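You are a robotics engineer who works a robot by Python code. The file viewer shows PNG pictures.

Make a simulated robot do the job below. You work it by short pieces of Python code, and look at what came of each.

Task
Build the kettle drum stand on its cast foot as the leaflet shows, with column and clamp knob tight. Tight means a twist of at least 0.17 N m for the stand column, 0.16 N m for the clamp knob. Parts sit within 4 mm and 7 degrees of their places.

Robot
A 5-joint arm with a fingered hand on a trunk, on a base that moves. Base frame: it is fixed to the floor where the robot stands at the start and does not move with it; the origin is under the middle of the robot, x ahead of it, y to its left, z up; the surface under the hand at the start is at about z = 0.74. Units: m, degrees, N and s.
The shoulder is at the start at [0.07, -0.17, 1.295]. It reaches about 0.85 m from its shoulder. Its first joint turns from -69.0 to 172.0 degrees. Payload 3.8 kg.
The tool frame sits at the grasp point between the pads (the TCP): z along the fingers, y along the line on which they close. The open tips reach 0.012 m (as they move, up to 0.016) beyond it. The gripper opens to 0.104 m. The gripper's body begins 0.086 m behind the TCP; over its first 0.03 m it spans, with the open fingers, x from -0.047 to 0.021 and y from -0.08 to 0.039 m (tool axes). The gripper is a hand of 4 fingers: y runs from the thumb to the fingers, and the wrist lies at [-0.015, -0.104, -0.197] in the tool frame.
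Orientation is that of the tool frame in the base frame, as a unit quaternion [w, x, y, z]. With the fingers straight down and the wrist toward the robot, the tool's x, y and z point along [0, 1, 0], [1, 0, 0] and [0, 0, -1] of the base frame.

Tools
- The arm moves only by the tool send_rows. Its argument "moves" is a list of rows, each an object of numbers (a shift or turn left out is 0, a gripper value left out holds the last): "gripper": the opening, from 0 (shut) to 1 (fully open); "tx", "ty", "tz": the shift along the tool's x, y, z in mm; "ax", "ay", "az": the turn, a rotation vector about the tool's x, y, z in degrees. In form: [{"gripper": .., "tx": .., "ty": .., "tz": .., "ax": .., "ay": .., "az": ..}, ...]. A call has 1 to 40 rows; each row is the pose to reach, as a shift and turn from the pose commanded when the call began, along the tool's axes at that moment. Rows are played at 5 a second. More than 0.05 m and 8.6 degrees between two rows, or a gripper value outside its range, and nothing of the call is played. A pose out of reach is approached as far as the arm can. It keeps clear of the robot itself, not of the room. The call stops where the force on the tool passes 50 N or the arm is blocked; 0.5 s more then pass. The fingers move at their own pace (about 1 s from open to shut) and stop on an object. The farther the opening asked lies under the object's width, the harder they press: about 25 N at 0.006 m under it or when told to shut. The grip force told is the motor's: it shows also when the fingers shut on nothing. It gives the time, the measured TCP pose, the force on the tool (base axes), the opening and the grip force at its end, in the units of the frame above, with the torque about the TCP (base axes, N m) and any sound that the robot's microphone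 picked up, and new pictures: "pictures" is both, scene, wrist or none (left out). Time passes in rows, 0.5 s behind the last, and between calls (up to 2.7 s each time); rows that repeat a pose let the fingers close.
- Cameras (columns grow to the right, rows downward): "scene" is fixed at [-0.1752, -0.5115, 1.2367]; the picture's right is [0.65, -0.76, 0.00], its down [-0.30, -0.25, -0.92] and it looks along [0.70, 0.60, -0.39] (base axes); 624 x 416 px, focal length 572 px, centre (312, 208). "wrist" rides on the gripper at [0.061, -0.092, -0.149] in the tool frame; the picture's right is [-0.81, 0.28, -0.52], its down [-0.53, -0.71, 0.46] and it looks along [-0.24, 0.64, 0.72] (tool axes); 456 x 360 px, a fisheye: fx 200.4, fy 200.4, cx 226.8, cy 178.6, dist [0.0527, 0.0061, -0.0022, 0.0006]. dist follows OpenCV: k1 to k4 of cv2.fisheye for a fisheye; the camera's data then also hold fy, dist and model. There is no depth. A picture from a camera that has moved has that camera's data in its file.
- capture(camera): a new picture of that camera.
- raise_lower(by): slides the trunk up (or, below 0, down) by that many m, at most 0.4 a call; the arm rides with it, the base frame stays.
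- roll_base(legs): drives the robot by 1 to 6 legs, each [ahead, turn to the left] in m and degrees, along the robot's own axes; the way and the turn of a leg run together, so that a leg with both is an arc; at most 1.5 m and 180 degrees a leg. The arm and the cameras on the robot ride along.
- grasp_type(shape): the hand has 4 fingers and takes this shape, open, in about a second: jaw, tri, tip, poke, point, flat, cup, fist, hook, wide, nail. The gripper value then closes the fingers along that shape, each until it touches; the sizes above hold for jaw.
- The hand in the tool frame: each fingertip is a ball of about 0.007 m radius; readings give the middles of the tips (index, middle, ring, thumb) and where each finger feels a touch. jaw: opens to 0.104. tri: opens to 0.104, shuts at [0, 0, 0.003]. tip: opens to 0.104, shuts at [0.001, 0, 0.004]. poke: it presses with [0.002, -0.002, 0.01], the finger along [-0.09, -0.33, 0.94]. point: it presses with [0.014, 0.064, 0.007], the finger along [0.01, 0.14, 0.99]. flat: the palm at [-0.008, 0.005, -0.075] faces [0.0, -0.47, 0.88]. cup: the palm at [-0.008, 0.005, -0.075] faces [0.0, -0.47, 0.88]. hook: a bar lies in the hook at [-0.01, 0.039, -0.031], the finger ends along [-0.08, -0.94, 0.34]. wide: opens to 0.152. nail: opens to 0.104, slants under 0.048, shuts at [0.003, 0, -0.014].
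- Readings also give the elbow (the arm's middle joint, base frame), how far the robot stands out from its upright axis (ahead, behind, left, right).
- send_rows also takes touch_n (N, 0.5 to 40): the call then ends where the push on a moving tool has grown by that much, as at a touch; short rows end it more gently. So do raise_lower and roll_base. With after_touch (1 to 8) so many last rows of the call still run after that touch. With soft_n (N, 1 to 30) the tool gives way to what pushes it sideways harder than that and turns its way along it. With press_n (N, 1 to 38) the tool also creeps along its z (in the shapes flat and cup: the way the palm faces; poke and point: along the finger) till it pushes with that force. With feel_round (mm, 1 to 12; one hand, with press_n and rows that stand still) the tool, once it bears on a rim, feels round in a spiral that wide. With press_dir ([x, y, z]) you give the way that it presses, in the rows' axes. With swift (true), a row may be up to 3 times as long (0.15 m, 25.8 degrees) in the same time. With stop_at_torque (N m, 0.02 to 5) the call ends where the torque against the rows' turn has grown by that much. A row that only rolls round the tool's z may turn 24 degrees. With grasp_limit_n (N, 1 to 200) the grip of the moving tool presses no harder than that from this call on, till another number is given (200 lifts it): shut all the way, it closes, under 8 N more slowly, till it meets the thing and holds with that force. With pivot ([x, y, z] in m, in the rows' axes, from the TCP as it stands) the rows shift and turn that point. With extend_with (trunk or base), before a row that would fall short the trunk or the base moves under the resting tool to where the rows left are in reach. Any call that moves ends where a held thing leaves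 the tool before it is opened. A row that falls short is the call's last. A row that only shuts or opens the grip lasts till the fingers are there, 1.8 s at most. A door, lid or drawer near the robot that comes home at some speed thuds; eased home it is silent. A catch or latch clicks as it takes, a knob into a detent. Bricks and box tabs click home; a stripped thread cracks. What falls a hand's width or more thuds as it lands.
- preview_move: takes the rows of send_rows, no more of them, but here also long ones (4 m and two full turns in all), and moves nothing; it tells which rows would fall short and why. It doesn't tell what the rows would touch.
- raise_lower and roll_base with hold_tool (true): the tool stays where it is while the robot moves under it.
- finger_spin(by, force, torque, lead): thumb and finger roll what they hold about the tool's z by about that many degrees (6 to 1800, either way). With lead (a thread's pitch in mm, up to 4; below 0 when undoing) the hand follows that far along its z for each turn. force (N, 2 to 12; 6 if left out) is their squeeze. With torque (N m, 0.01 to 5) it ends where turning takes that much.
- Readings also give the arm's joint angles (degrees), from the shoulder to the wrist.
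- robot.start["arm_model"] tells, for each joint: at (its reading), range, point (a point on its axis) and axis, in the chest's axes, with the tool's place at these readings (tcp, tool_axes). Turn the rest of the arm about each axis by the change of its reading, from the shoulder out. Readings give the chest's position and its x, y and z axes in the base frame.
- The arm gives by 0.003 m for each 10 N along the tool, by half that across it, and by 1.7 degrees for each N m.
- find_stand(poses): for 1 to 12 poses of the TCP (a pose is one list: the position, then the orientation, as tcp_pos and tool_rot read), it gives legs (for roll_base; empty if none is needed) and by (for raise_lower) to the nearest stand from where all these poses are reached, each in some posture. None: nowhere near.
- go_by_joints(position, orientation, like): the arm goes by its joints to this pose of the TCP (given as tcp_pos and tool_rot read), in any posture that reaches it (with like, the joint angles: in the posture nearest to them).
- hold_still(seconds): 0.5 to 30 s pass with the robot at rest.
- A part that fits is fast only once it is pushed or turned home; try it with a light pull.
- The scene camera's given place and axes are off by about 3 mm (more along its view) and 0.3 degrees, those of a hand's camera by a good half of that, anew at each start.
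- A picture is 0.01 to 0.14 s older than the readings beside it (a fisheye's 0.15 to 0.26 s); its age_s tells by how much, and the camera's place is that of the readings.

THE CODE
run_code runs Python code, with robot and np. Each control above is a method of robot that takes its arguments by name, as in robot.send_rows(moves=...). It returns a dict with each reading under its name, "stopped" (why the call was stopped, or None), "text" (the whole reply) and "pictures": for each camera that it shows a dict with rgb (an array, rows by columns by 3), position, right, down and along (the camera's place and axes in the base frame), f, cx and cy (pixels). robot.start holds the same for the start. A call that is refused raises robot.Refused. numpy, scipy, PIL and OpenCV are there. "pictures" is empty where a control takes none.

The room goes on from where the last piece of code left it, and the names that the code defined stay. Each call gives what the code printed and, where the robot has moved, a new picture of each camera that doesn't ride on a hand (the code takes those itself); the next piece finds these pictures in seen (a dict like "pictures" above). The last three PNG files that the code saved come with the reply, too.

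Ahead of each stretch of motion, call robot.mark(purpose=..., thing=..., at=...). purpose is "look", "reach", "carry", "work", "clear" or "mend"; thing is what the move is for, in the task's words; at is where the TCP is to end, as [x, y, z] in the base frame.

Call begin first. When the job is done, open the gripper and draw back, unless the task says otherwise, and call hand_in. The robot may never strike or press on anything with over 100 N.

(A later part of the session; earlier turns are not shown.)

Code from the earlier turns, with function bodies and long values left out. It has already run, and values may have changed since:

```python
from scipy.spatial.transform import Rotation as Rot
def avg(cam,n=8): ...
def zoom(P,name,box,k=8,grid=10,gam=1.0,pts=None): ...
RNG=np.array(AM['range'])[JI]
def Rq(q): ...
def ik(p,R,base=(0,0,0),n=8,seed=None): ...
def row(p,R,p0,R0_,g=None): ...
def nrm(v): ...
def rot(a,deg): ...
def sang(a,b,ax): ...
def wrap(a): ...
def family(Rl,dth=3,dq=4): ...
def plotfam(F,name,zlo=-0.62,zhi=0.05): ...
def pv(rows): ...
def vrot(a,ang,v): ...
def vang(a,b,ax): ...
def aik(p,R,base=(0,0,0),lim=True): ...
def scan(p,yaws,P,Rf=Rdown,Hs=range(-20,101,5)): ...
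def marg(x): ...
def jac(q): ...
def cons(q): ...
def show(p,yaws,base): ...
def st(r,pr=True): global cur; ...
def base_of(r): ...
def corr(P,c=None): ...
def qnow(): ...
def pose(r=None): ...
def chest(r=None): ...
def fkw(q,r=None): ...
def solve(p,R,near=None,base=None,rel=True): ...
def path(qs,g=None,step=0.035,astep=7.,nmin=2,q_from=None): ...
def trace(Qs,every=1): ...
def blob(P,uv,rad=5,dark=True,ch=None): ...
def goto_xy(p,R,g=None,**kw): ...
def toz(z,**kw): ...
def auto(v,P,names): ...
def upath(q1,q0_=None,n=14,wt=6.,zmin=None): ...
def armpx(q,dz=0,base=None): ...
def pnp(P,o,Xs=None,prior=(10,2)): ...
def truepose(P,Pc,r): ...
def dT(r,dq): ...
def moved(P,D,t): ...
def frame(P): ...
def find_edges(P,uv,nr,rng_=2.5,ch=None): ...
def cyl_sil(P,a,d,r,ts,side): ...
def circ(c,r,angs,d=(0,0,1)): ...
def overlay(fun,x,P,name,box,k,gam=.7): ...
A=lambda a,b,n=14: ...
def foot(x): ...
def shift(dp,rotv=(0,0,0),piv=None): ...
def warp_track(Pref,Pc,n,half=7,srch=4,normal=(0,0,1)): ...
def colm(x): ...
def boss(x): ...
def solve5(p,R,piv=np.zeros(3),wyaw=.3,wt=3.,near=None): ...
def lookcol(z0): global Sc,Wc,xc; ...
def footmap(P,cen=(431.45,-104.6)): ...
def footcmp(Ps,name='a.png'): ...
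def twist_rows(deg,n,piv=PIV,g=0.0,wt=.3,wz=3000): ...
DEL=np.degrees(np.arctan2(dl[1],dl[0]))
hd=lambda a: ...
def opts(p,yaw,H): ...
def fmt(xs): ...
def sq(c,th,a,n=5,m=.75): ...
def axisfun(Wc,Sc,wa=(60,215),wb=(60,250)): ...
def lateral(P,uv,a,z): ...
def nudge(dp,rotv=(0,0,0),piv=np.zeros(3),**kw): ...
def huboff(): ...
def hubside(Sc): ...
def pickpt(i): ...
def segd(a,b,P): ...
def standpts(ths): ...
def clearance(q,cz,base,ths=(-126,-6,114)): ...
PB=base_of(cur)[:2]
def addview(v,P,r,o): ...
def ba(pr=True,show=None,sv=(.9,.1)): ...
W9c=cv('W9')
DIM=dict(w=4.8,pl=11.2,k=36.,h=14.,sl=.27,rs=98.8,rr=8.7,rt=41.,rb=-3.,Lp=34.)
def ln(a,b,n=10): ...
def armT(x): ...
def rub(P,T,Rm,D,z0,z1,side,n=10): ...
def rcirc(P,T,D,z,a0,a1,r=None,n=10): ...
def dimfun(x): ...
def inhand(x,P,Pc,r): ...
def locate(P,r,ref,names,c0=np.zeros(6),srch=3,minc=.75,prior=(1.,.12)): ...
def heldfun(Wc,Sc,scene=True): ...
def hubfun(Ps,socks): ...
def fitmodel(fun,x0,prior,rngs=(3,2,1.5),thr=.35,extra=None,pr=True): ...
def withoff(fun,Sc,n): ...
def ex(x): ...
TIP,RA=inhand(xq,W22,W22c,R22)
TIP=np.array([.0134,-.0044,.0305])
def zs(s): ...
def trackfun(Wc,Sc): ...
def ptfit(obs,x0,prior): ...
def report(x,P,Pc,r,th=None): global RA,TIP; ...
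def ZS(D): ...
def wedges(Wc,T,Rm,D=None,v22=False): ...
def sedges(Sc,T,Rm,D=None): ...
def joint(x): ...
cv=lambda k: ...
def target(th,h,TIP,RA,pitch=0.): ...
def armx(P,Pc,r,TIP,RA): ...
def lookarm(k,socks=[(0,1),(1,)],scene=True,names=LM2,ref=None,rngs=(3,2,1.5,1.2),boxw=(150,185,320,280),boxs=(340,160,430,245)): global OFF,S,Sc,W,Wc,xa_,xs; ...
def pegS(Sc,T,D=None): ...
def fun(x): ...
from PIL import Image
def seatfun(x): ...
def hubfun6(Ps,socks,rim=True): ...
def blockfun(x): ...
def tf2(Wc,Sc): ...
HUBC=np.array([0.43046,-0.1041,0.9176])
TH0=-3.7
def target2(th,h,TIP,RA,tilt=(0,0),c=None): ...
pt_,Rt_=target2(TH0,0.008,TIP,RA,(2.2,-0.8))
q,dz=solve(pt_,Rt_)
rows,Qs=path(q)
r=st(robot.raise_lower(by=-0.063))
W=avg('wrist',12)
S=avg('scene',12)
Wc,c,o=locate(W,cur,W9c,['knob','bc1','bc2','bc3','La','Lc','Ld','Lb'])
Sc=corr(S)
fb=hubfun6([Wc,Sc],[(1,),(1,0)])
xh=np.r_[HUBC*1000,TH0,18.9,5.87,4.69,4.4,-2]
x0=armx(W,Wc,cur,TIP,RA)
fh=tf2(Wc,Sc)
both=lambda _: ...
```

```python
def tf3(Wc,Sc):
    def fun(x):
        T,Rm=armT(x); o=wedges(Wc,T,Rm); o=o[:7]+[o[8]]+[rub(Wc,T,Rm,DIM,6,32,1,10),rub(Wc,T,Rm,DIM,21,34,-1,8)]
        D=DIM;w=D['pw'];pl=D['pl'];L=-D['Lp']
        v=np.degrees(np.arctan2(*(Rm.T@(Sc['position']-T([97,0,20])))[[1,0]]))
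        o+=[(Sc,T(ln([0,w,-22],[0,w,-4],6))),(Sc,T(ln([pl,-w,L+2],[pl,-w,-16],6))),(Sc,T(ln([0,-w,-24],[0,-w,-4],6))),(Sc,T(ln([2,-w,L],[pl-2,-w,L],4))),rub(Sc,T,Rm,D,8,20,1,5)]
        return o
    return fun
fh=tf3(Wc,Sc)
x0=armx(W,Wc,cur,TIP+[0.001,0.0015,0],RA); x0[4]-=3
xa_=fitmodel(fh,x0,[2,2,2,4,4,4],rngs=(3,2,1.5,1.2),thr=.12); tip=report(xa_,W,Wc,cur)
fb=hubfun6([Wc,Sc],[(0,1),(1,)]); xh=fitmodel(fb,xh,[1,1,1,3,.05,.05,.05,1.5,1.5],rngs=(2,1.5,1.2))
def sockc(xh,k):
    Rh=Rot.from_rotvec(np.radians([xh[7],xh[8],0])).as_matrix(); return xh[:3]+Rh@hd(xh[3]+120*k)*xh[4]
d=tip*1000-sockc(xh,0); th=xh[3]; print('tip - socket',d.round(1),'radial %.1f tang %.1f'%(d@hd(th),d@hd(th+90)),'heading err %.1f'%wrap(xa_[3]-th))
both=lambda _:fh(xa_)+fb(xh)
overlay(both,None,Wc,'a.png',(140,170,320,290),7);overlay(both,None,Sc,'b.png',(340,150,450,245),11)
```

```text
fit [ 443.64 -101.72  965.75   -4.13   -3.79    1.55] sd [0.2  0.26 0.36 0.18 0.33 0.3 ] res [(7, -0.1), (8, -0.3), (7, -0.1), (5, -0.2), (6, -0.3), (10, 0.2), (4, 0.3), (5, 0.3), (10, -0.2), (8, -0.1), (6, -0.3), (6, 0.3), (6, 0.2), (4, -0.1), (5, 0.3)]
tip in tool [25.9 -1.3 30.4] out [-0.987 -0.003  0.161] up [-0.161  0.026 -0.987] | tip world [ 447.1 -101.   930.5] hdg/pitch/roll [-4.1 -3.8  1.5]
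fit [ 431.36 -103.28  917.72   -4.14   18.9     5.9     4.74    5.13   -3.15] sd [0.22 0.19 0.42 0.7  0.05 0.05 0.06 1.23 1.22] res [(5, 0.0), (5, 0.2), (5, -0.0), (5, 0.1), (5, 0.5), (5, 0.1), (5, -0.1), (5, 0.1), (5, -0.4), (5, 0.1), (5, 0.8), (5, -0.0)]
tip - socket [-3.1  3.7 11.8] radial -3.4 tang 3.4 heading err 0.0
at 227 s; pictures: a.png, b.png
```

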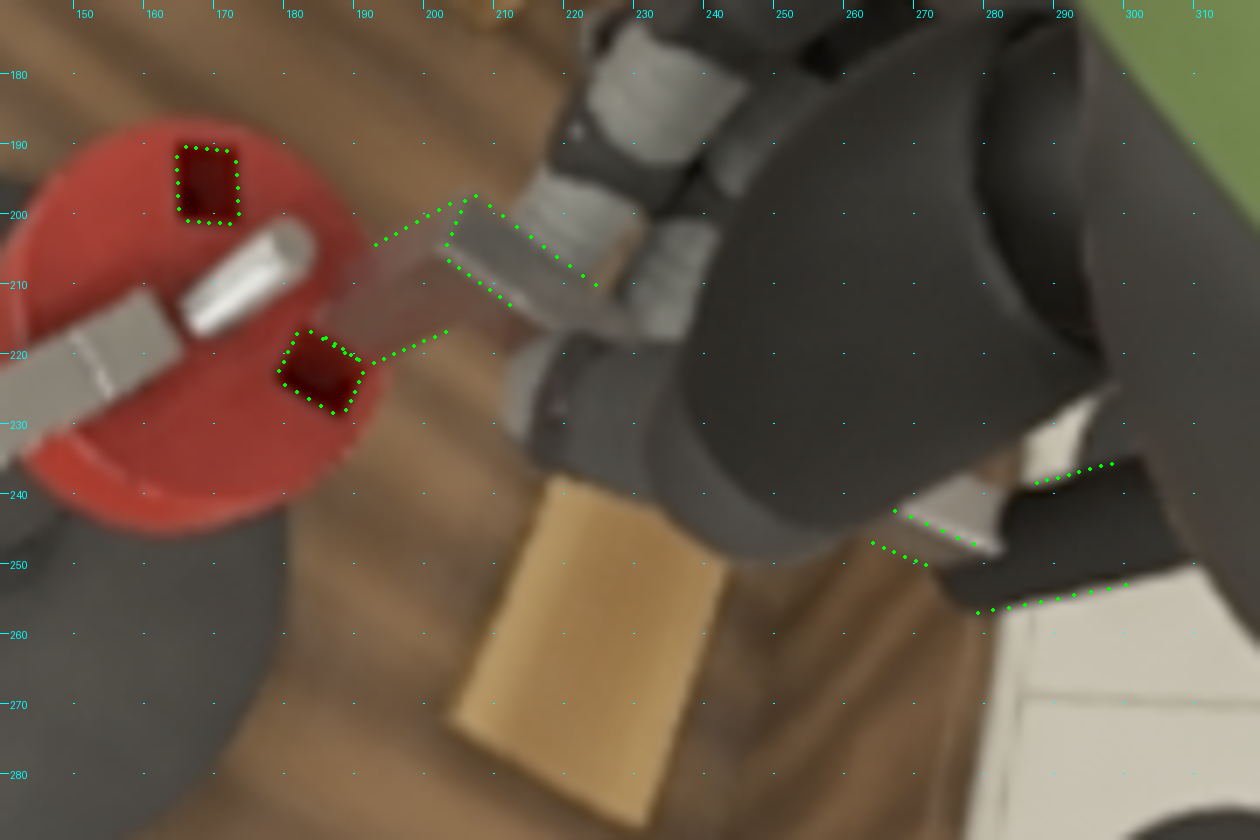

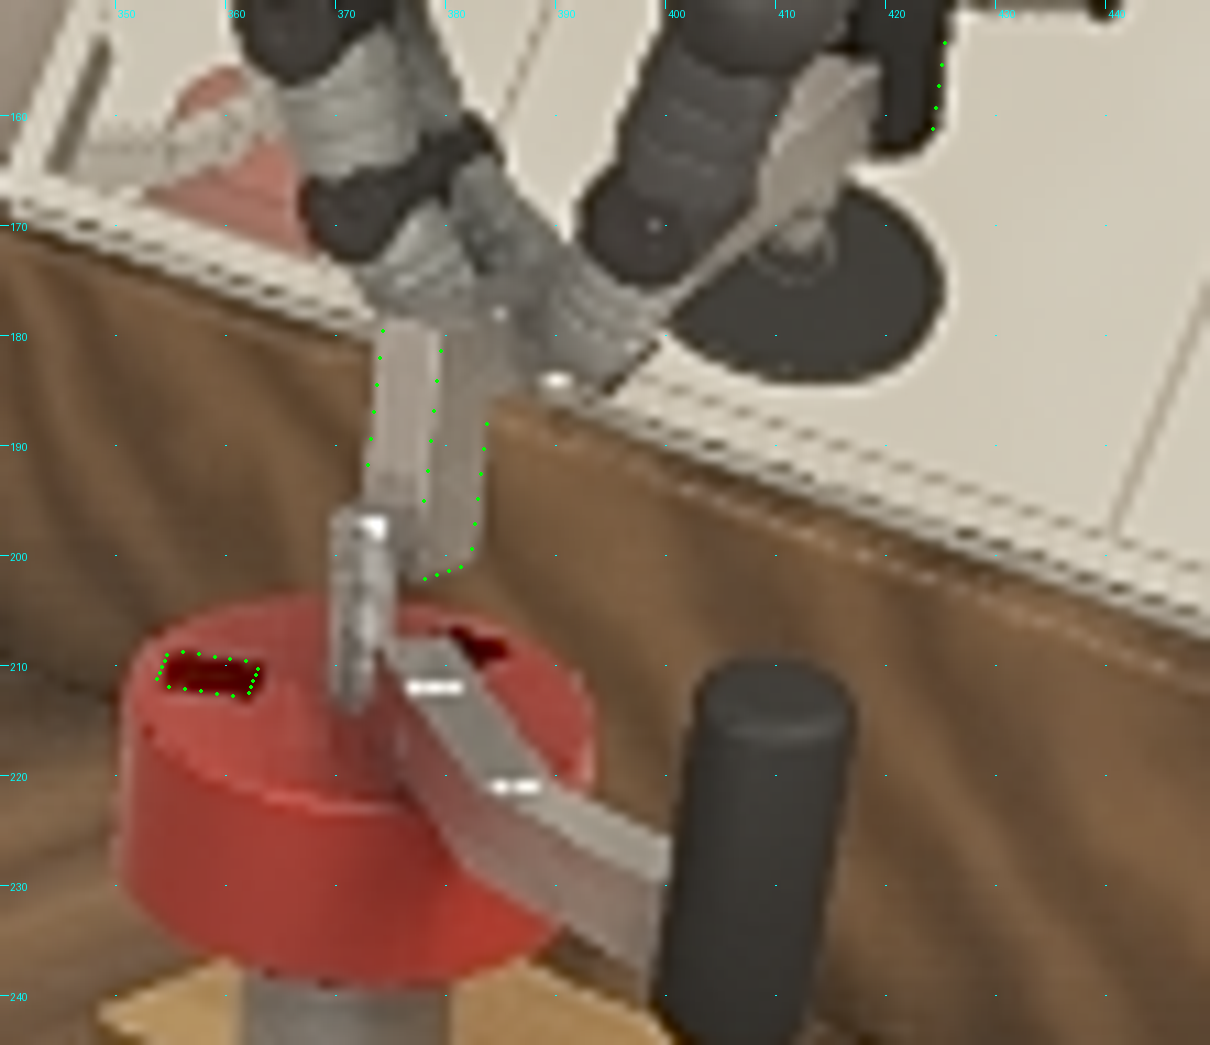

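```python
def correction(xa,xh,k,h,pitch,roll,dh=0.):
    T,Rm=armT(xa); tip=T([5.7,0,-DIM['Lp']]); th=xh[3]+120*k+dh
    Rn=armT([0,0,0,th,pitch,roll])[1]; D=Rn@Rm.T; goal=(sockc(xh,k)+[0,0,h])/1000
    p,R=pose(); ptrue=truepose(W,Wc,cur)[0]
    return p+(goal+D@(ptrue-tip)-ptrue),D@R
pn,Rn=correction(xa_,xh,0,5.5,1.5,3.0); q,dz=solve(pn,Rn); print(q.round(1),dz,pn); rows,Qs=path(q); trace(Qs)
for qq in Qs: pp,RR=fkw(qq); print((pp+RR@TIP).round(4))
```

```text
[-51.9  87.5  95.6  13.2  49.6] 0.005438418482932705 [ 0.46913489 -0.10781569  0.9592258 ]
    [-53.  92.  94.  16.  56.] [ 0.469 -0.104  0.959] tilt 7.6 yaw 86
    [-52.  89.  95.  14.  52.] [ 0.469 -0.106  0.955] tilt 10.3 yaw 86
    [-52.  87.  96.  13.  50.] [ 0.469 -0.107  0.952] tilt 11.7 yaw 86
    [-52.  87.  96.  13.  50.] [ 0.469 -0.107  0.952] tilt 11.7 yaw 86
[ 0.4468 -0.102   0.9261]
[ 0.4484 -0.1038  0.9203]
[ 0.449  -0.1046  0.9174]
at 227 s; pictures: none, as the robot has not moved
```

```python
for pitch,roll,dh in [(1.5,3,0),(0,3,0),(0,2,0),(0,4,0),(0,3,2),(0,3,-2),(1,3,2),(1,3,-2),(-1,3,0)]:
    pn,Rn=correction(xa_,xh,0,4.5,pitch,roll,dh); q,dz=solve(pn,Rn); print(pitch,roll,dh,q.round(1),round(dz*1000,1))
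```

```text
1.5 3 0 [-51.9  87.5  95.6  13.2  49.6] 4.4
0 3 0 [-52.2  88.6  94.7  14.9  51.6] 1.3
0 2 0 [-52.7  89.7  95.2  13.9  52.3] 1.1
0 4 0 [-51.7  87.6  94.2  16.   50.9] 1.5
0 3 2 [-52.5  89.5  94.1  16.7  50.9] -1.1
0 3 -2 [-51.9  87.8  95.3  13.1  52.4] 3.6
1 3 2 [-52.3  88.8  94.7  15.6  49.6] 1.1
1 3 -2 [-51.7  87.   95.9  11.9  51. ] 5.6
-1 3 0 [-52.5  89.4  94.1  16.1  52.9] -0.9
at 227 s; pictures: none, as the robot has not moved
```

```python
pn,Rn=correction(xa_,xh,0,4.5,0.2,3,1.6); q,dz=solve(pn,Rn); print(dz); rows,Qs=path(q,nmin=3); r=st(robot.send_rows(moves=rows)); print((qnow()-q).round(2))
```

```text
-0.00018063152660335844
t 228.5 stop None | tcp [0.4695, -0.1067, 0.9571] yaw 87.4 zaxis [ 0.167  0.071 -0.983] | F [0.6, -0.9, -0.7] T [0.01, 0.03, -0.02] | w 0.008 10.8 | q [-52.3, 88.9, 0.0, 94.3, 0.0, 16.2, 50.8] chest [-0.1003, -0.0433, 1.3983]
    {'touch': [[0.0089, 0.0061, 0.0038], [-0.0086, 0.0057, 0.0047], None, [0.0014, -0.0043, 0.0018]], "joints allow a turn about the tool's z of": [0.0, 0.0]}
[ 0.11 -0.3  -0.05  0.06  0.04]
at 228 s; pictures: scene
```

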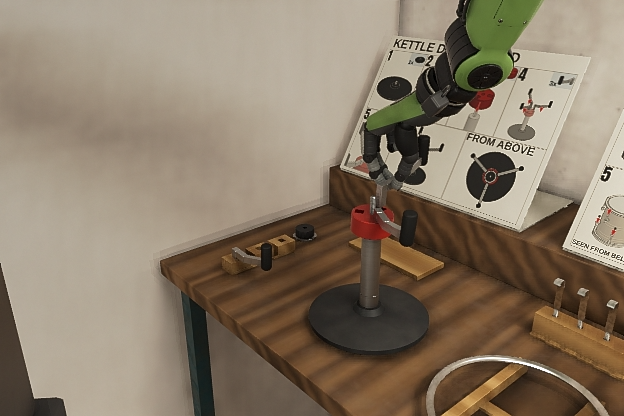

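```python
LM3=['knob','bc1','bc2','bc3','La','Lc','Ld','Lb']
W=avg('wrist',12); S=avg('scene',12)
Wc,c,o=locate(W,cur,W9c,LM3); Sc=corr(S)
fh=tf3(Wc,Sc); x0=armx(W,Wc,cur,TIP,RA)
xa_=fitmodel(fh,x0,[2,2,2,4,4,4],rngs=(3,2,1.5,1.2),thr=.12); tip=report(xa_,W,Wc,cur)
def hubfun7(Ps,socks):
    f=hubfun6(Ps,[[k for k,_ in s] for s in socks]); m=[b for s in socks for _,mm in s for b in mm]
    return lambda x:[e for e,b in zip(f(x),m) if b]
fb=hubfun7([Wc,Sc],[[(0,(1,0,1,1)),(1,(1,1,1,1))],[(1,(1,1,1,1))]]); xh2=fitmodel(fb,xh,[.7,.7,.5,1,.05,.05,.05,1,1],rngs=(2,1.5,1.2))
d=tip*1000-sockc(xh2,0); th=xh2[3]; print('tip - socket',d.round(1),'radial %.1f tang %.1f'%(d@hd(th),d@hd(th+90)),'heading err %.1f'%wrap(xa_[3]-th))
both=lambda _:fh(xa_)+fb(xh2)
overlay(both,None,Wc,'a.png',(150,180,240,250),14);overlay(both,None,Sc,'b.png',(340,150,450,245),11)
```

```text
landmarks ['bc1', 'bc2', 'La', 'Lc', 'Ld', 'Lb'] res 0.15 0.4 true-read [-0.5  0.1 -0.2] [ 0.07  0.07 -0.05]
fit [ 444.36 -105.3   956.3    -4.06    1.65    4.67] sd [0.25 0.31 0.41 0.22 0.35 0.28] res [(7, -0.0), (7, -0.3), (7, 0.1), (5, -0.2), (6, -0.2), (9, 0.1), (4, 0.2), (6, 0.3), (10, -0.2), (8, 0.2), (6, -0.3), (6, 0.3), (5, 0.1), (3, -0.0), (5, 0.0)]
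tip in tool [23.4 -0.1 32. ] out [-0.991 -0.022  0.132] up [-0.132  0.001 -0.991] | tip world [ 451.3 -102.9  921.6] hdg/pitch/roll [-4.1  1.7  4.7]
fit [ 431.96 -103.45  917.48   -4.67   18.9     5.93    4.77    5.17   -3.34] sd [0.18 0.19 0.29 0.54 0.05 0.05 0.05 0.8  0.82] res [(3, 0.1), (5, 0.0), (5, 0.0), (5, 0.4), (5, 0.1), (5, -0.1), (5, 0.2), (5, -0.1), (5, 0.1), (5, 0.4), (5, -0.1)]
tip - socket [0.5 2.1 3.1] radial 0.3 tang 2.1 heading err 0.6
at 228 s; pictures: a.png, b.png
```

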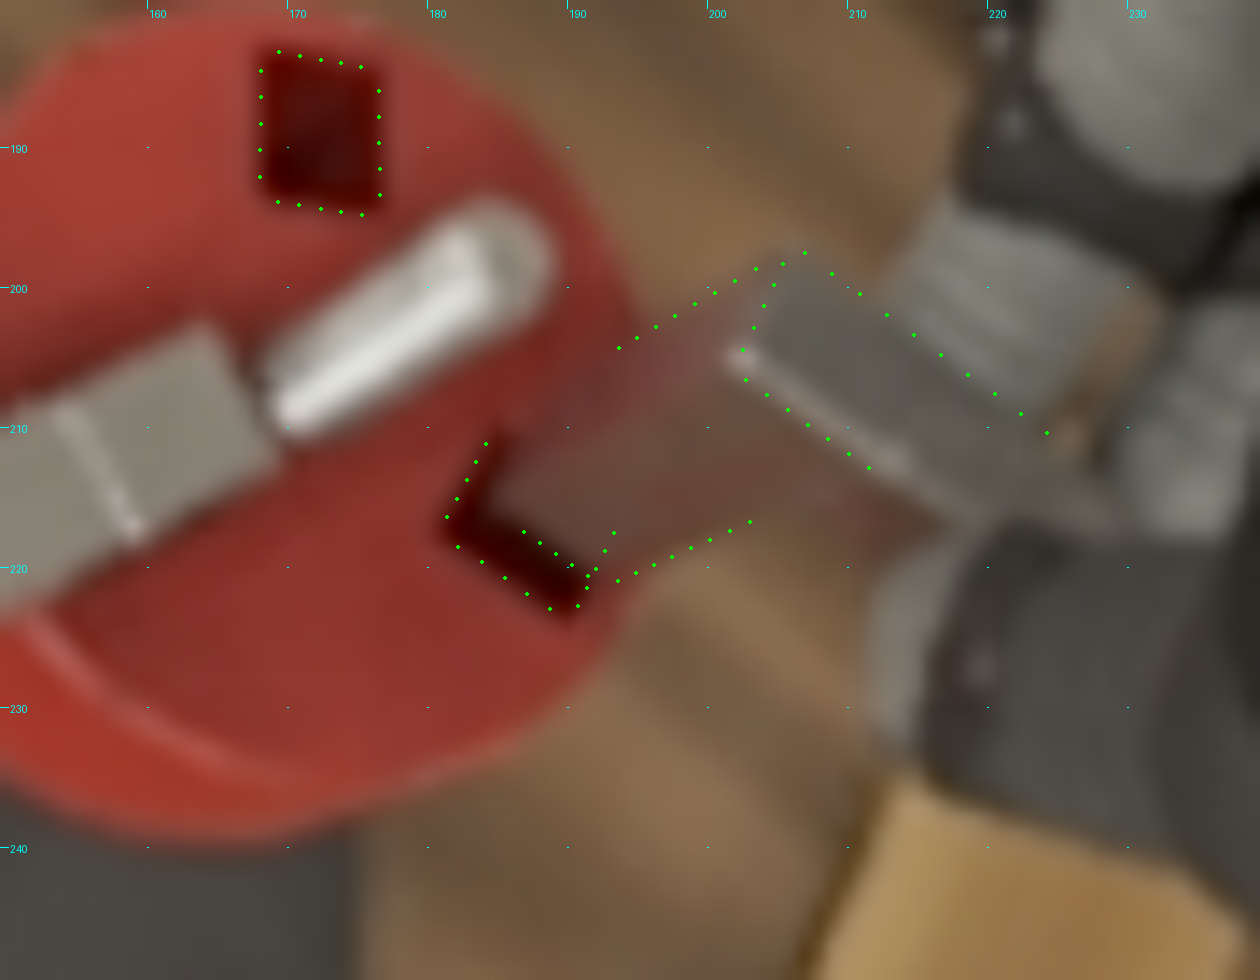

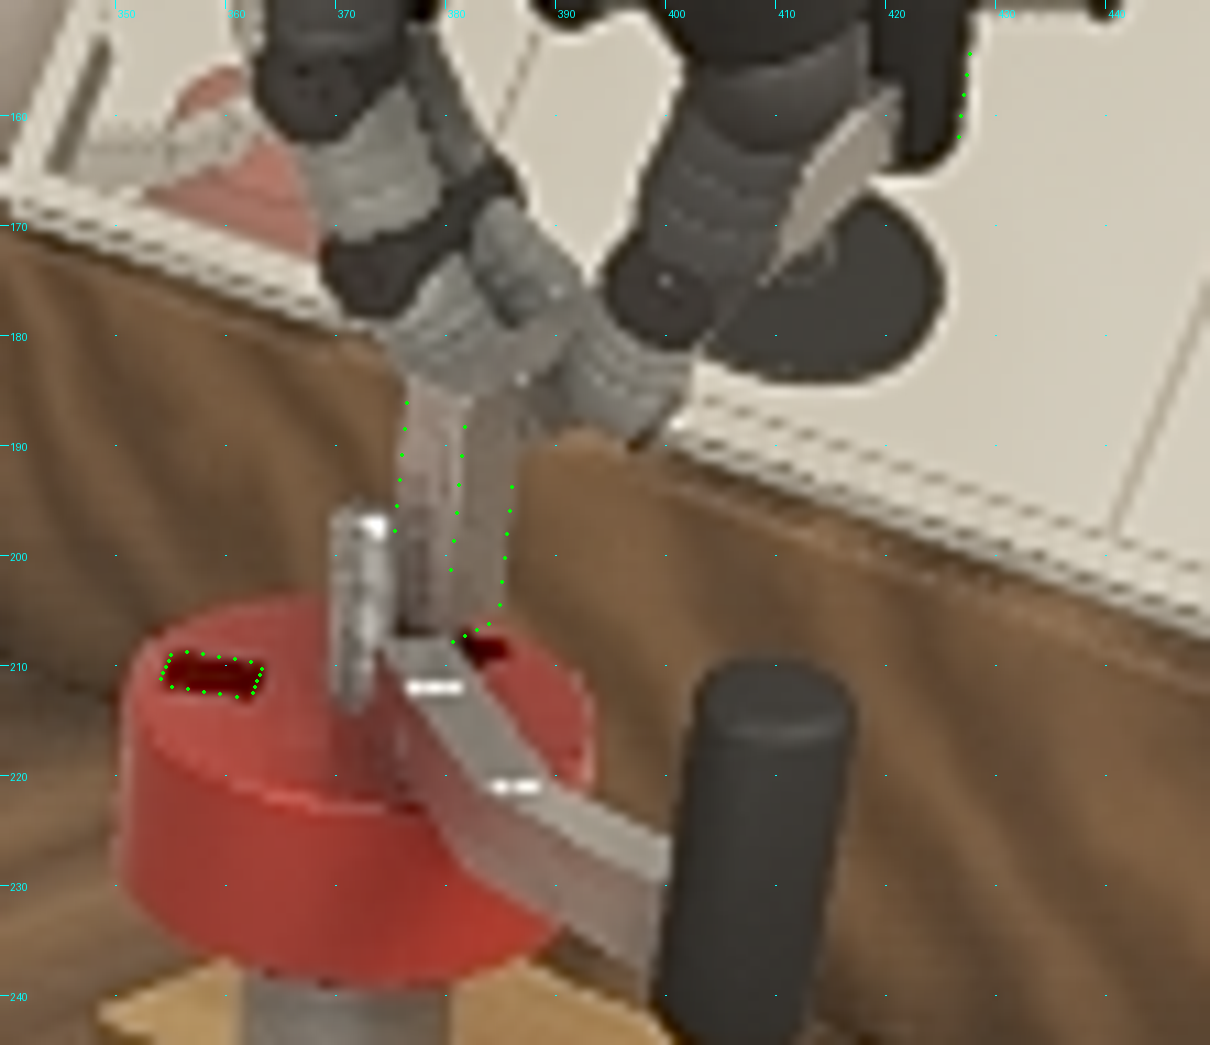

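```python
fb=hubfun7([Wc,Sc],[[(0,(0,0,1,1)),(1,(1,1,1,1))],[(1,(1,1,1,1)),(0,(1,1,1,1))]])
both=lambda _:fh(xa_)+fb(xh2)
overlay(both,None,Sc,'b.png',(368,195,394,218),40,gam=.8)
zoom(Wc,'a.png',(175,200,205,228),36,gam=.6)
pn,Rn=correction(xa_,xh2,0,3.5,xa_[4],xa_[5],wrap(xa_[3]-xh2[3])); q,dz=solve(pn,Rn); print((q-qnow()).round(2),dz)
```

```text
[-0.09 -0.3  -0.21  0.16 -0.31] 0.0017840272833874965
at 228 s; pictures: b.png, a.png
```

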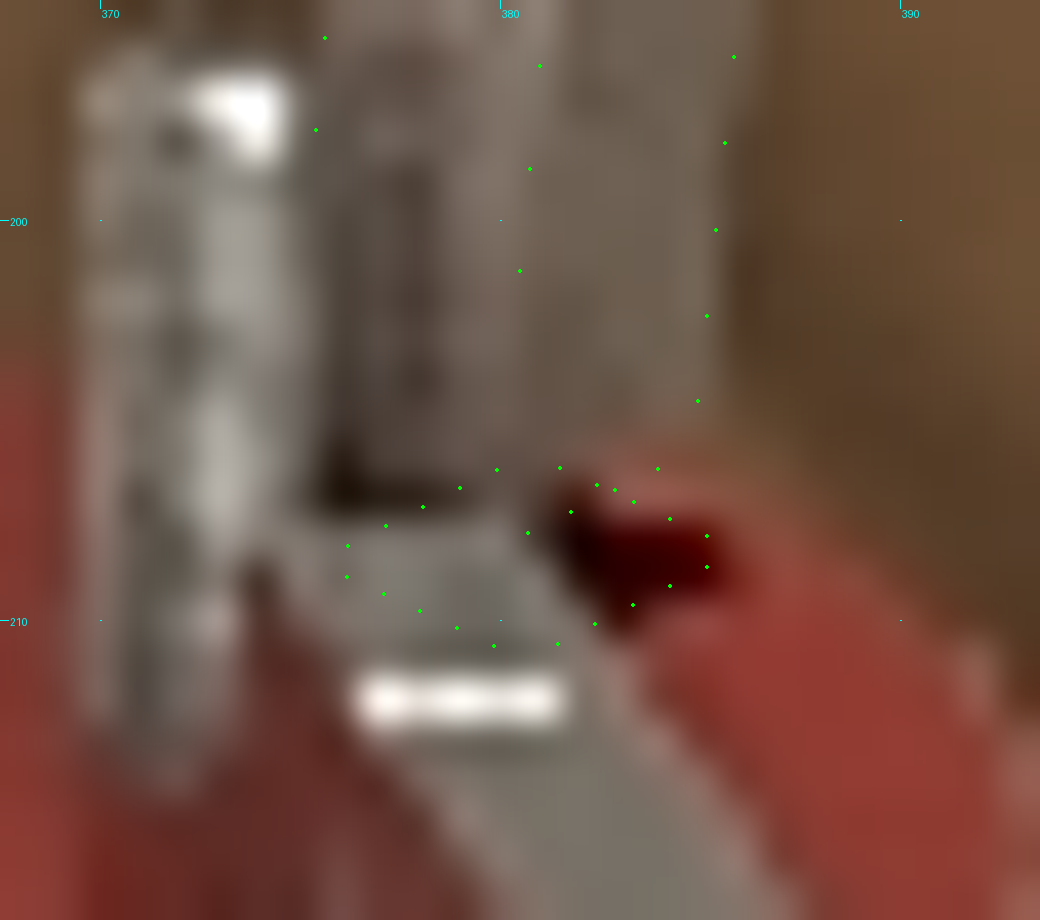

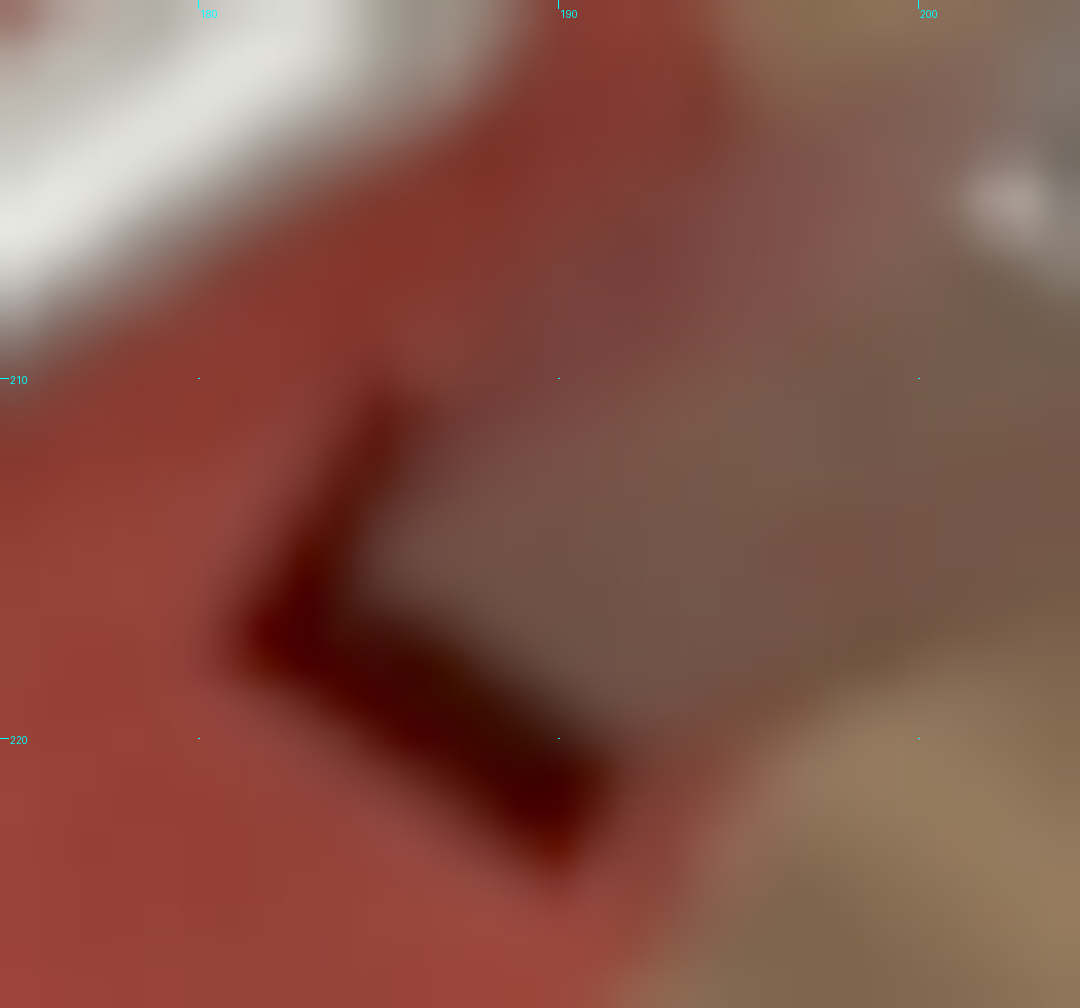

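```python
p,R=pose(); q_0=qnow(); q,dz=solve(p-hd(xh2[3]+90)*0.0013-hd(xh2[3])*0.0002,R); rows,Qs=path(q,nmin=2); r=st(robot.send_rows(moves=rows))
print(((fkw(qnow())[0]-fkw(q_0)[0])*1000).round(1))
```

```text
t 229.4 stop None | tcp [0.4701, -0.1089, 0.9549] yaw 87.4 zaxis [ 0.167  0.071 -0.983] | F [0.1, -0.9, -0.4] T [0.0, 0.03, -0.02] | w 0.008 10.9 | q [-52.4, 88.8, 0.0, 94.1, 0.0, 16.4, 50.7] chest [-0.101, -0.0438, 1.3994]
    {'touch': [[0.0089, 0.006, 0.0038], [-0.0093, 0.0051, 0.0038], None, [0.0012, -0.0047, 0.0017]], "joints allow a turn about the tool's z of": [0.0, 0.0]}
[-0.1 -1.5 -0.8]
at 229 s; pictures: scene
```

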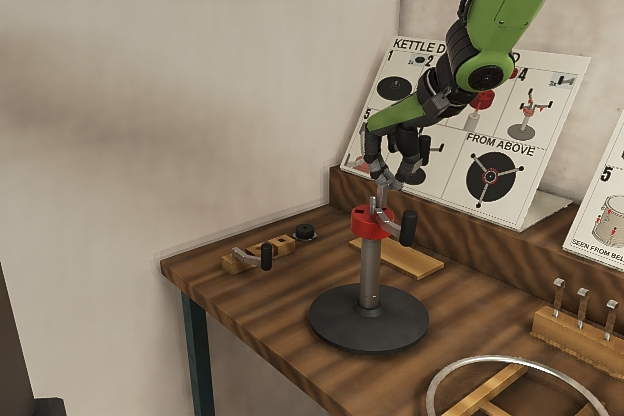

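```python
W=avg('wrist',12); S=avg('scene',12)
Wc,c,o=locate(W,cur,W9c,LM3); Sc=corr(S)
fh=tf3(Wc,Sc); x0=armx(W,Wc,cur,TIP,RA)
xa_=fitmodel(fh,x0,[2,2,2,4,4,4],rngs=(3,2,1.5,1.2),thr=.12); tip=report(xa_,W,Wc,cur)
fb=hubfun7([Wc,Sc],[[(0,(0,0,1,1)),(1,(1,1,1,1))],[(1,(1,1,1,1))]]); xh2=fitmodel(fb,xh,[.7,.7,.5,1,.05,.05,.05,1,1],rngs=(2,1.5,1.2))
d=tip*1000-sockc(xh2,0); th=xh2[3]; print('tip - socket',d.round(1),'radial %.1f tang %.1f'%(d@hd(th),d@hd(th+90)),'heading err %.1f'%wrap(xa_[3]-th))
zoom(Sc,'b.png',(368,195,394,218),40,gam=.8)
zoom(Wc,'a.png',(175,200,205,228),36,gam=.6)
```

```text
landmarks ['bc1', 'bc2', 'La', 'Lc', 'Ld', 'Lb'] res 0.21 0.4 true-read [ 0.1  1.  -0.3] [ 0.18  0.08 -0.08]
fit [ 446.07 -105.52  955.49   -4.49    2.11    4.79] sd [0.24 0.3  0.4  0.22 0.36 0.29] res [(7, -0.0), (8, -0.3), (8, 0.1), (5, -0.1), (6, -0.3), (8, -0.2), (3, -0.4), (6, 0.4), (10, -0.2), (8, 0.3), (5, -0.3), (6, 0.3), (6, 0.2), (4, 0.5), (5, -0.1)]
tip in tool [22.4  1.1 30.7] out [-0.992 -0.028  0.123] up [-0.124  0.001 -0.992] | tip world [ 453.3 -103.2  920.8] hdg/pitch/roll [-4.5  2.1  4.8]
fit [ 432.61 -102.92  917.14   -4.94   18.91    5.93    4.77    5.16   -3.29] sd [0.19 0.2  0.32 0.57 0.05 0.05 0.05 0.83 0.85] res [(5, -0.1), (5, 0.1), (5, 0.4), (5, 0.1), (5, -0.1), (5, 0.2), (5, -0.1), (5, 0.2), (5, 0.4), (5, -0.1)]
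tip - socket [1.8 1.4 2.8] radial 1.7 tang 1.6 heading err 0.5
at 229 s; pictures: b.png, a.png
```

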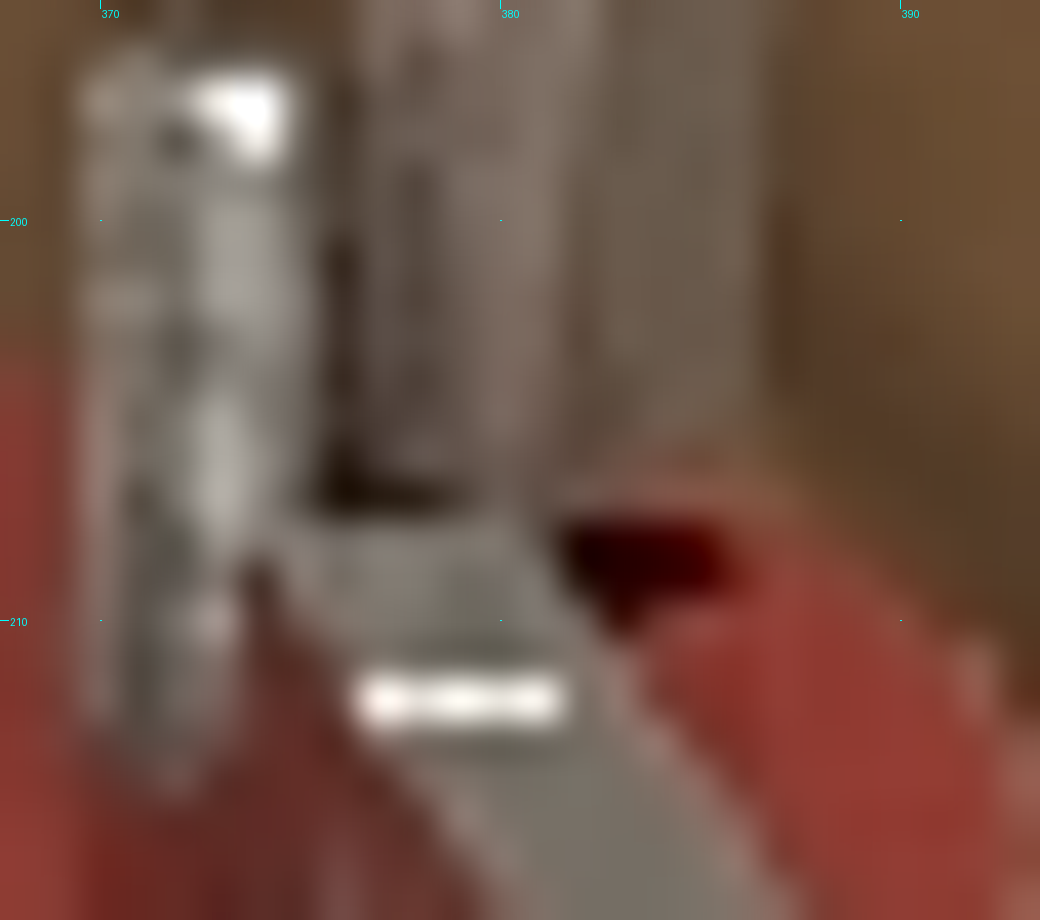

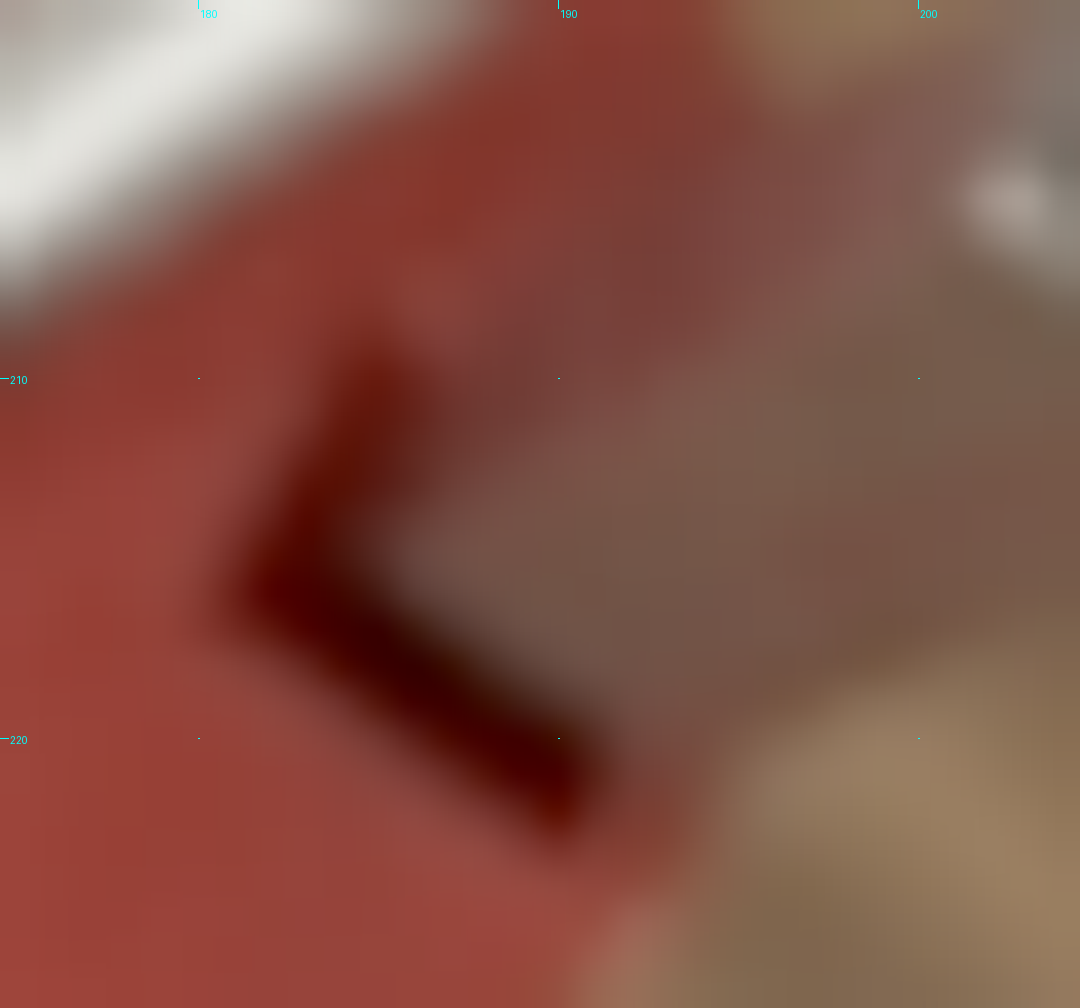

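```python
z0=cur['chest position'][2]
r=st(robot.raise_lower(by=-0.029,touch_n=3)); print(r['text']); print(z0-cur['chest position'][2])
```

```text
t 231.9 stop the force on the tool changed by as much as was asked; the commanded pose is now the measured one | tcp [0.4706, -0.108, 0.9287] yaw 87.4 zaxis [ 0.165  0.071 -0.984] | F [-0.3, 0.1, 1.2] T [0.03, 0.06, 0.01] | w 0.0084 11.2 | q [-52.3, 88.9, 0.0, 94.0, 0.0, 16.5, 50.9] chest [-0.102, -0.0431, 1.3701]
    {'touch': [[0.0089, 0.0061, 0.0039], [-0.0094, 0.0039, 0.0034], None, [0.0004, -0.0036, 0.0021]]}
time: 231.9
tcp_pos: [0.4706, -0.108, 0.9287]
tool_rot: [0.082, 0.026, 0.996, 0.038]
contact_force: [-0.3, 0.1, 1.2]
wrist_torque: [0.03, 0.06, 0.01]
grip_width: 0.0084
gripper_force: 11.2
shape: tri
fingertips: [[0.0088, 0.0105, 0.0042], [-0.0086, 0.0098, 0.004], [-0.0239, -0.0049, -0.0656], [-0.0004, -0.0097, 0.0013]]
touch: [[0.0089, 0.0061, 0.0039], [-0.0094, 0.0039, 0.0034], -, [0.0004, -0.0036, 0.0021]]
joint angles: [-52.3, 88.9, 0.0, 94.0, 0.0, 16.5, 50.9]
elbow: [0.3166, -0.3465, 1.3438]
trunk travel left (down, up): [-0.823, 0.117]
robot x, y, heading: [-0.1047, -0.0392, 45.0]
stands out: [0.401, 0.272, 0.309, 0.581]
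chest position: [-0.102, -0.0431, 1.3701]
chest axes: [[0.7063, 0.7079, 0.0001], [-0.7079, 0.7063, 0.0002], [0.0001, -0.0002, 1.0]]
stopped: the force on the tool changed by as much as was asked; the commanded pose is now the measured one
0.02929999999999988
at 232 s; pictures: scene
```

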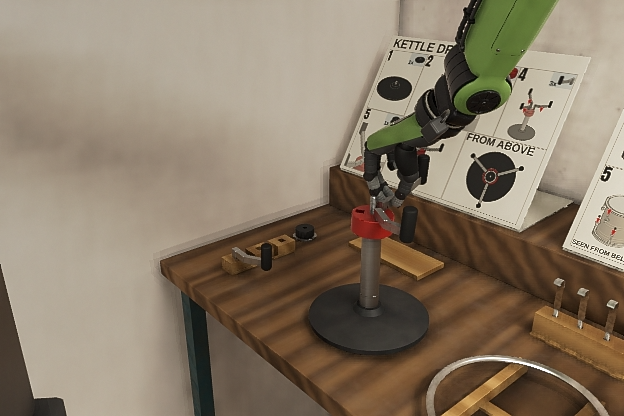

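```python
W=avg('wrist',12); S=avg('scene',12)
Wc,c,o=locate(W,cur,W9c,LM3); Sc=corr(S)
zoom(Wc,'a.png',(140,160,320,280),7,gam=.7);zoom(Sc,'b.png',(340,170,450,260),11,gam=.8)
```

```text
landmarks ['bc1', 'bc2', 'La', 'Lc', 'Ld', 'Lb'] res 0.21 0.5 true-read [ 1.2 -0.3  0.1] [ 0.15 -0.01 -0.19]
at 232 s; pictures: a.png, b.png
```

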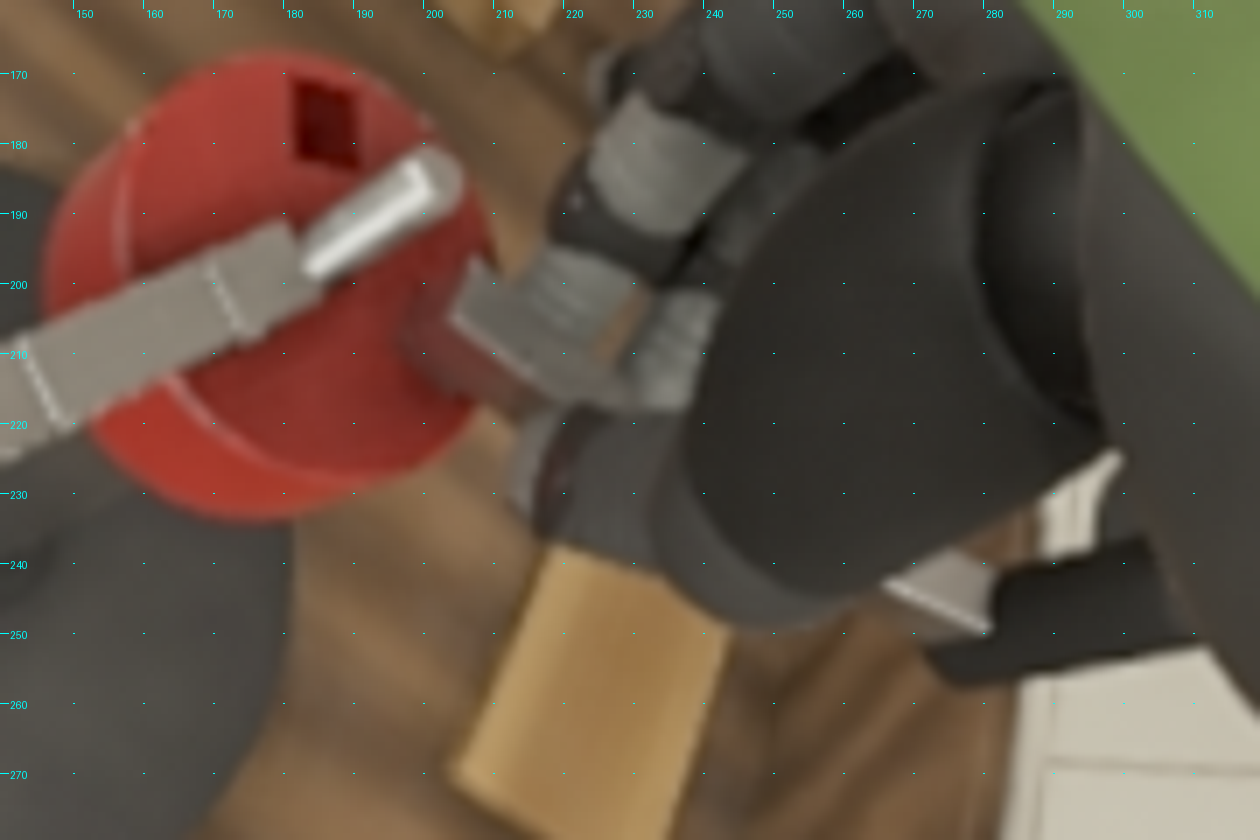

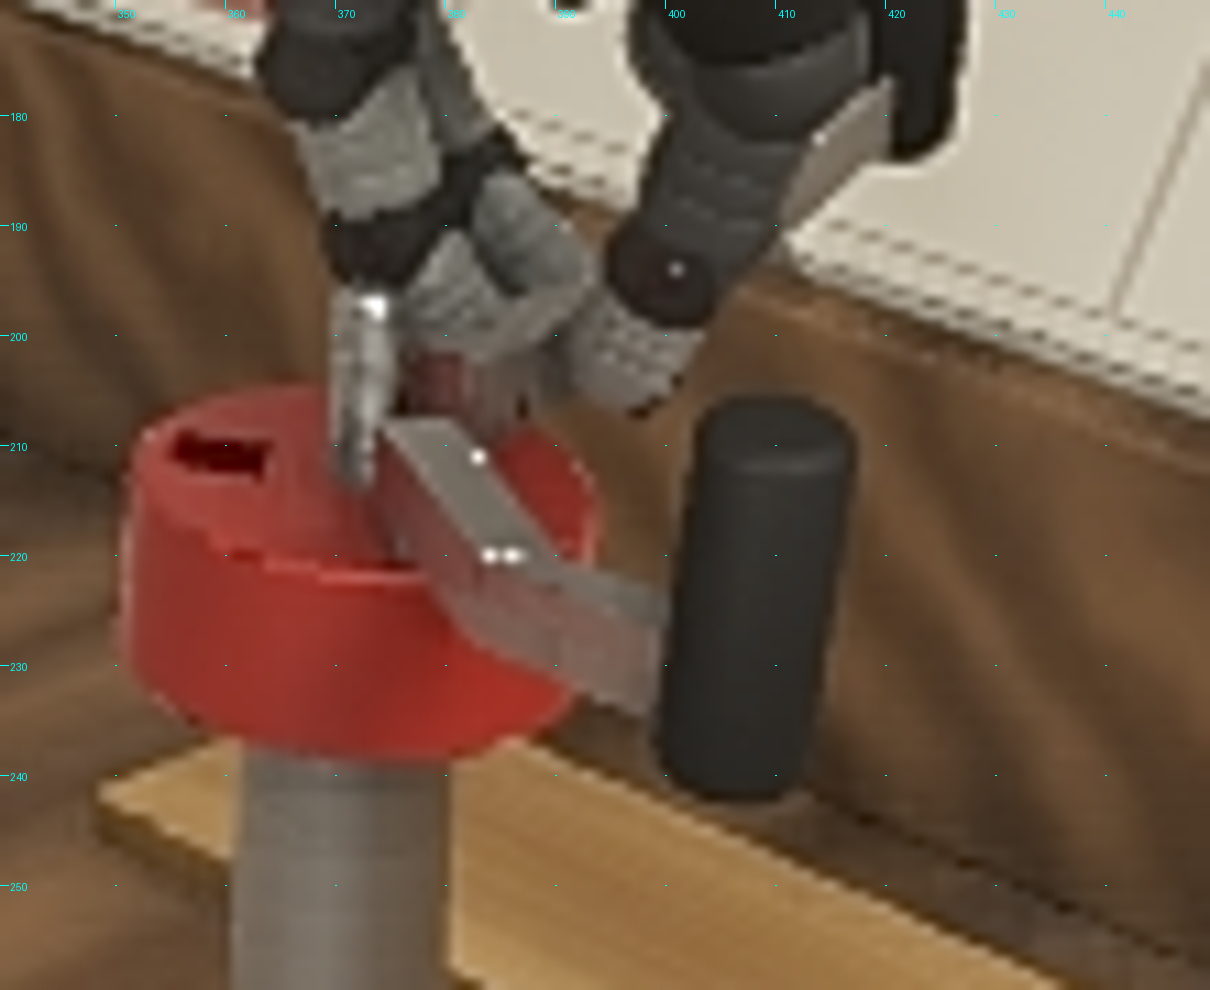

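```python
p,R=pose()
robot.mark(purpose='clear',thing='second arm',at=[float(p[0]),float(p[1]),0.985])
r=st(robot.send_rows(moves=[{'gripper':0.3}]))
r=toz(0.985)
p1=pickpt(1); p1[2]=0.7785
for H in (54,56,58,60,62,64):
    for x in opts(p1,DEL-90+360,H):
        print(H,np.round(x,2),clearance(x[:5],x[5],(PB[0],PB[1],H),ths=(-124,-4)))
print(RNG)
```

```text
t 233.4 stop None | tcp [0.4706, -0.1084, 0.9283] yaw 87.4 zaxis [ 0.167  0.071 -0.983] | F [0.1, -0.2, -0.3] T [0.03, 0.0, 0.0] | w 0.0304 0.0 | q [-52.4, 88.9, 0.0, 94.0, 0.0, 16.4, 50.7] chest [-0.1019, -0.0431, 1.3701]
    {'mean force': [0.05, 0.35, 0.7], "joints allow a turn about the tool's z of": [0.0, 0.0]}
t 234.6 stop None | tcp [0.4701, -0.1096, 0.9854] yaw 87.4 zaxis [ 0.167  0.071 -0.983] | F [0.5, 0.8, -0.5] T [0.01, 0.03, 0.01] | w 0.0306 0.1 | q [-52.4, 88.8, 0.0, 94.1, 0.0, 16.3, 50.7] chest [-0.1018, -0.0438, 1.4285]
56 [-49.89 142.12  86.99  66.24  41.07   1.02] (array([ 0.37547484, -0.01208306,  1.16792734]), {'col': ('cam', 119), -124: ('cam', 160), -4: ('cam', 135)})
58 [-54.84 139.32  86.04  62.59  38.57   1.06] (array([0.38681218, 0.00072845, 1.18114242]), {'col': ('cam', 121), -124: ('cam', 162), -4: ('cam', 136)})
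60 [-58.55 136.55  85.16  59.97  36.57   1.09] (array([0.3945759 , 0.01011798, 1.19108832]), {'col': ('cam', 121), -124: ('cam', 162), -4: ('cam', 137)})
62 [-61.29 133.94  84.04  58.44  35.07   1.11] (array([0.39978789, 0.01791066, 1.19535468]), {'col': ('cam', 122), -124: ('cam', 163), -4: ('cam', 138)})
64 [-63.73 131.22  83.25  56.9   33.57   1.13] (array([0.40396682, 0.02423722, 1.20180545]), {'col': ('cam', 122), -124: ('cam', 163), -4: ('cam', 137)})
[[ -66.  170.]
 [ -23.  147.]
 [   2.  144.]
 [-115.  115.]
 [-172.  172.]]
at 235 s; pictures: scene
```

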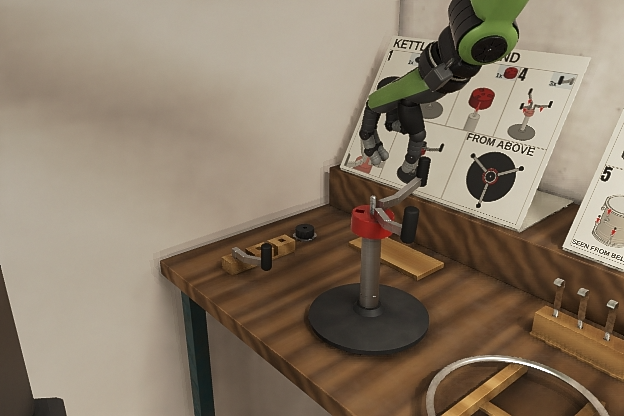

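```python
W=avg('wrist',12); S=avg('scene',12)
Wc,c,o=locate(W,cur,W9c,LM3); Sc=corr(S)
zoom(Wc,'a.png',(40,150,300,310),5,gam=.7);zoom(Sc,'b.png',(340,160,450,260),11,gam=.8)
def topfun(x,Ps):
    T,Rm=armT(x);D=DIM;b=D['w'];zs=ZS(D)
    o=[]
    for P in Ps:
        o+=[(P,T(ln([2,b,0],[34,b,0]))),(P,T(ln([2,-b,0],[34,-b,0]))),(P,T(ln([0,-3.5,0],[0,3.5,0],5)))]
    return o
def armfit(k,xh,Sc,Wc,pitch=-5,scene_top=True):
    th=xh[3]+120*k; x0=np.r_[xh[:3]+hd(th)*14.5+[0,0,15],th,pitch,0]
    def fun(x):
        T,Rm=armT(x); return topfun(x,[Wc,Sc] if scene_top else [Wc])+sedges(Sc,T,Rm)
    x=fitmodel(fun,x0,[1.5,1.5,3,3,3,3],rngs=(3,2,1.5,1.2),thr=.15); d=x[:3]-xh[:3]; print('radial %.1f tang %.1f up %.1f'%(d@hd(th),d@hd(th+90),d[2])); return x,fun
xA,fA=armfit(-1,xh2,Sc,Wc); xB,fB=armfit(0,xh2,Sc,Wc)
both=lambda _:fA(xA)+fB(xB)
overlay(both,None,Wc,'a.png',(40,150,300,310),5);overlay(both,None,Sc,'b.png',(340,160,450,260),11)
```

```text
landmarks ['bc1', 'bc2', 'bc3', 'La', 'Lc', 'Ld', 'Lb'] res 0.22 0.5 true-read [-0.9  0.7  0.5] [0.05 0.03 0.02]
fit [ 426.68 -115.03  930.67 -124.02   -5.16   -3.28] sd [0.18 0.26 0.18 0.2  0.15 0.61] res [(10, -0.1), (10, 0.2), (4, -0.5), (10, 0.0), (9, -0.1), (5, 0.1), (10, 0.1), (10, -0.1), (10, -0.0)]
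radial 13.3 tang 2.1 up 13.5
fit [ 448.02 -105.72  931.05   -3.56   -4.59    2.58] sd [0.23 0.2  0.22 0.27 0.2  0.79] res [(10, 0.0), (10, 0.1), (5, 0.1), (9, -0.1), (10, -0.1), (5, -0.2), (10, 0.1), (7, -0.2), (8, 0.0)]
radial 15.6 tang -1.5 up 13.9
at 235 s; pictures: a.png, b.png
```

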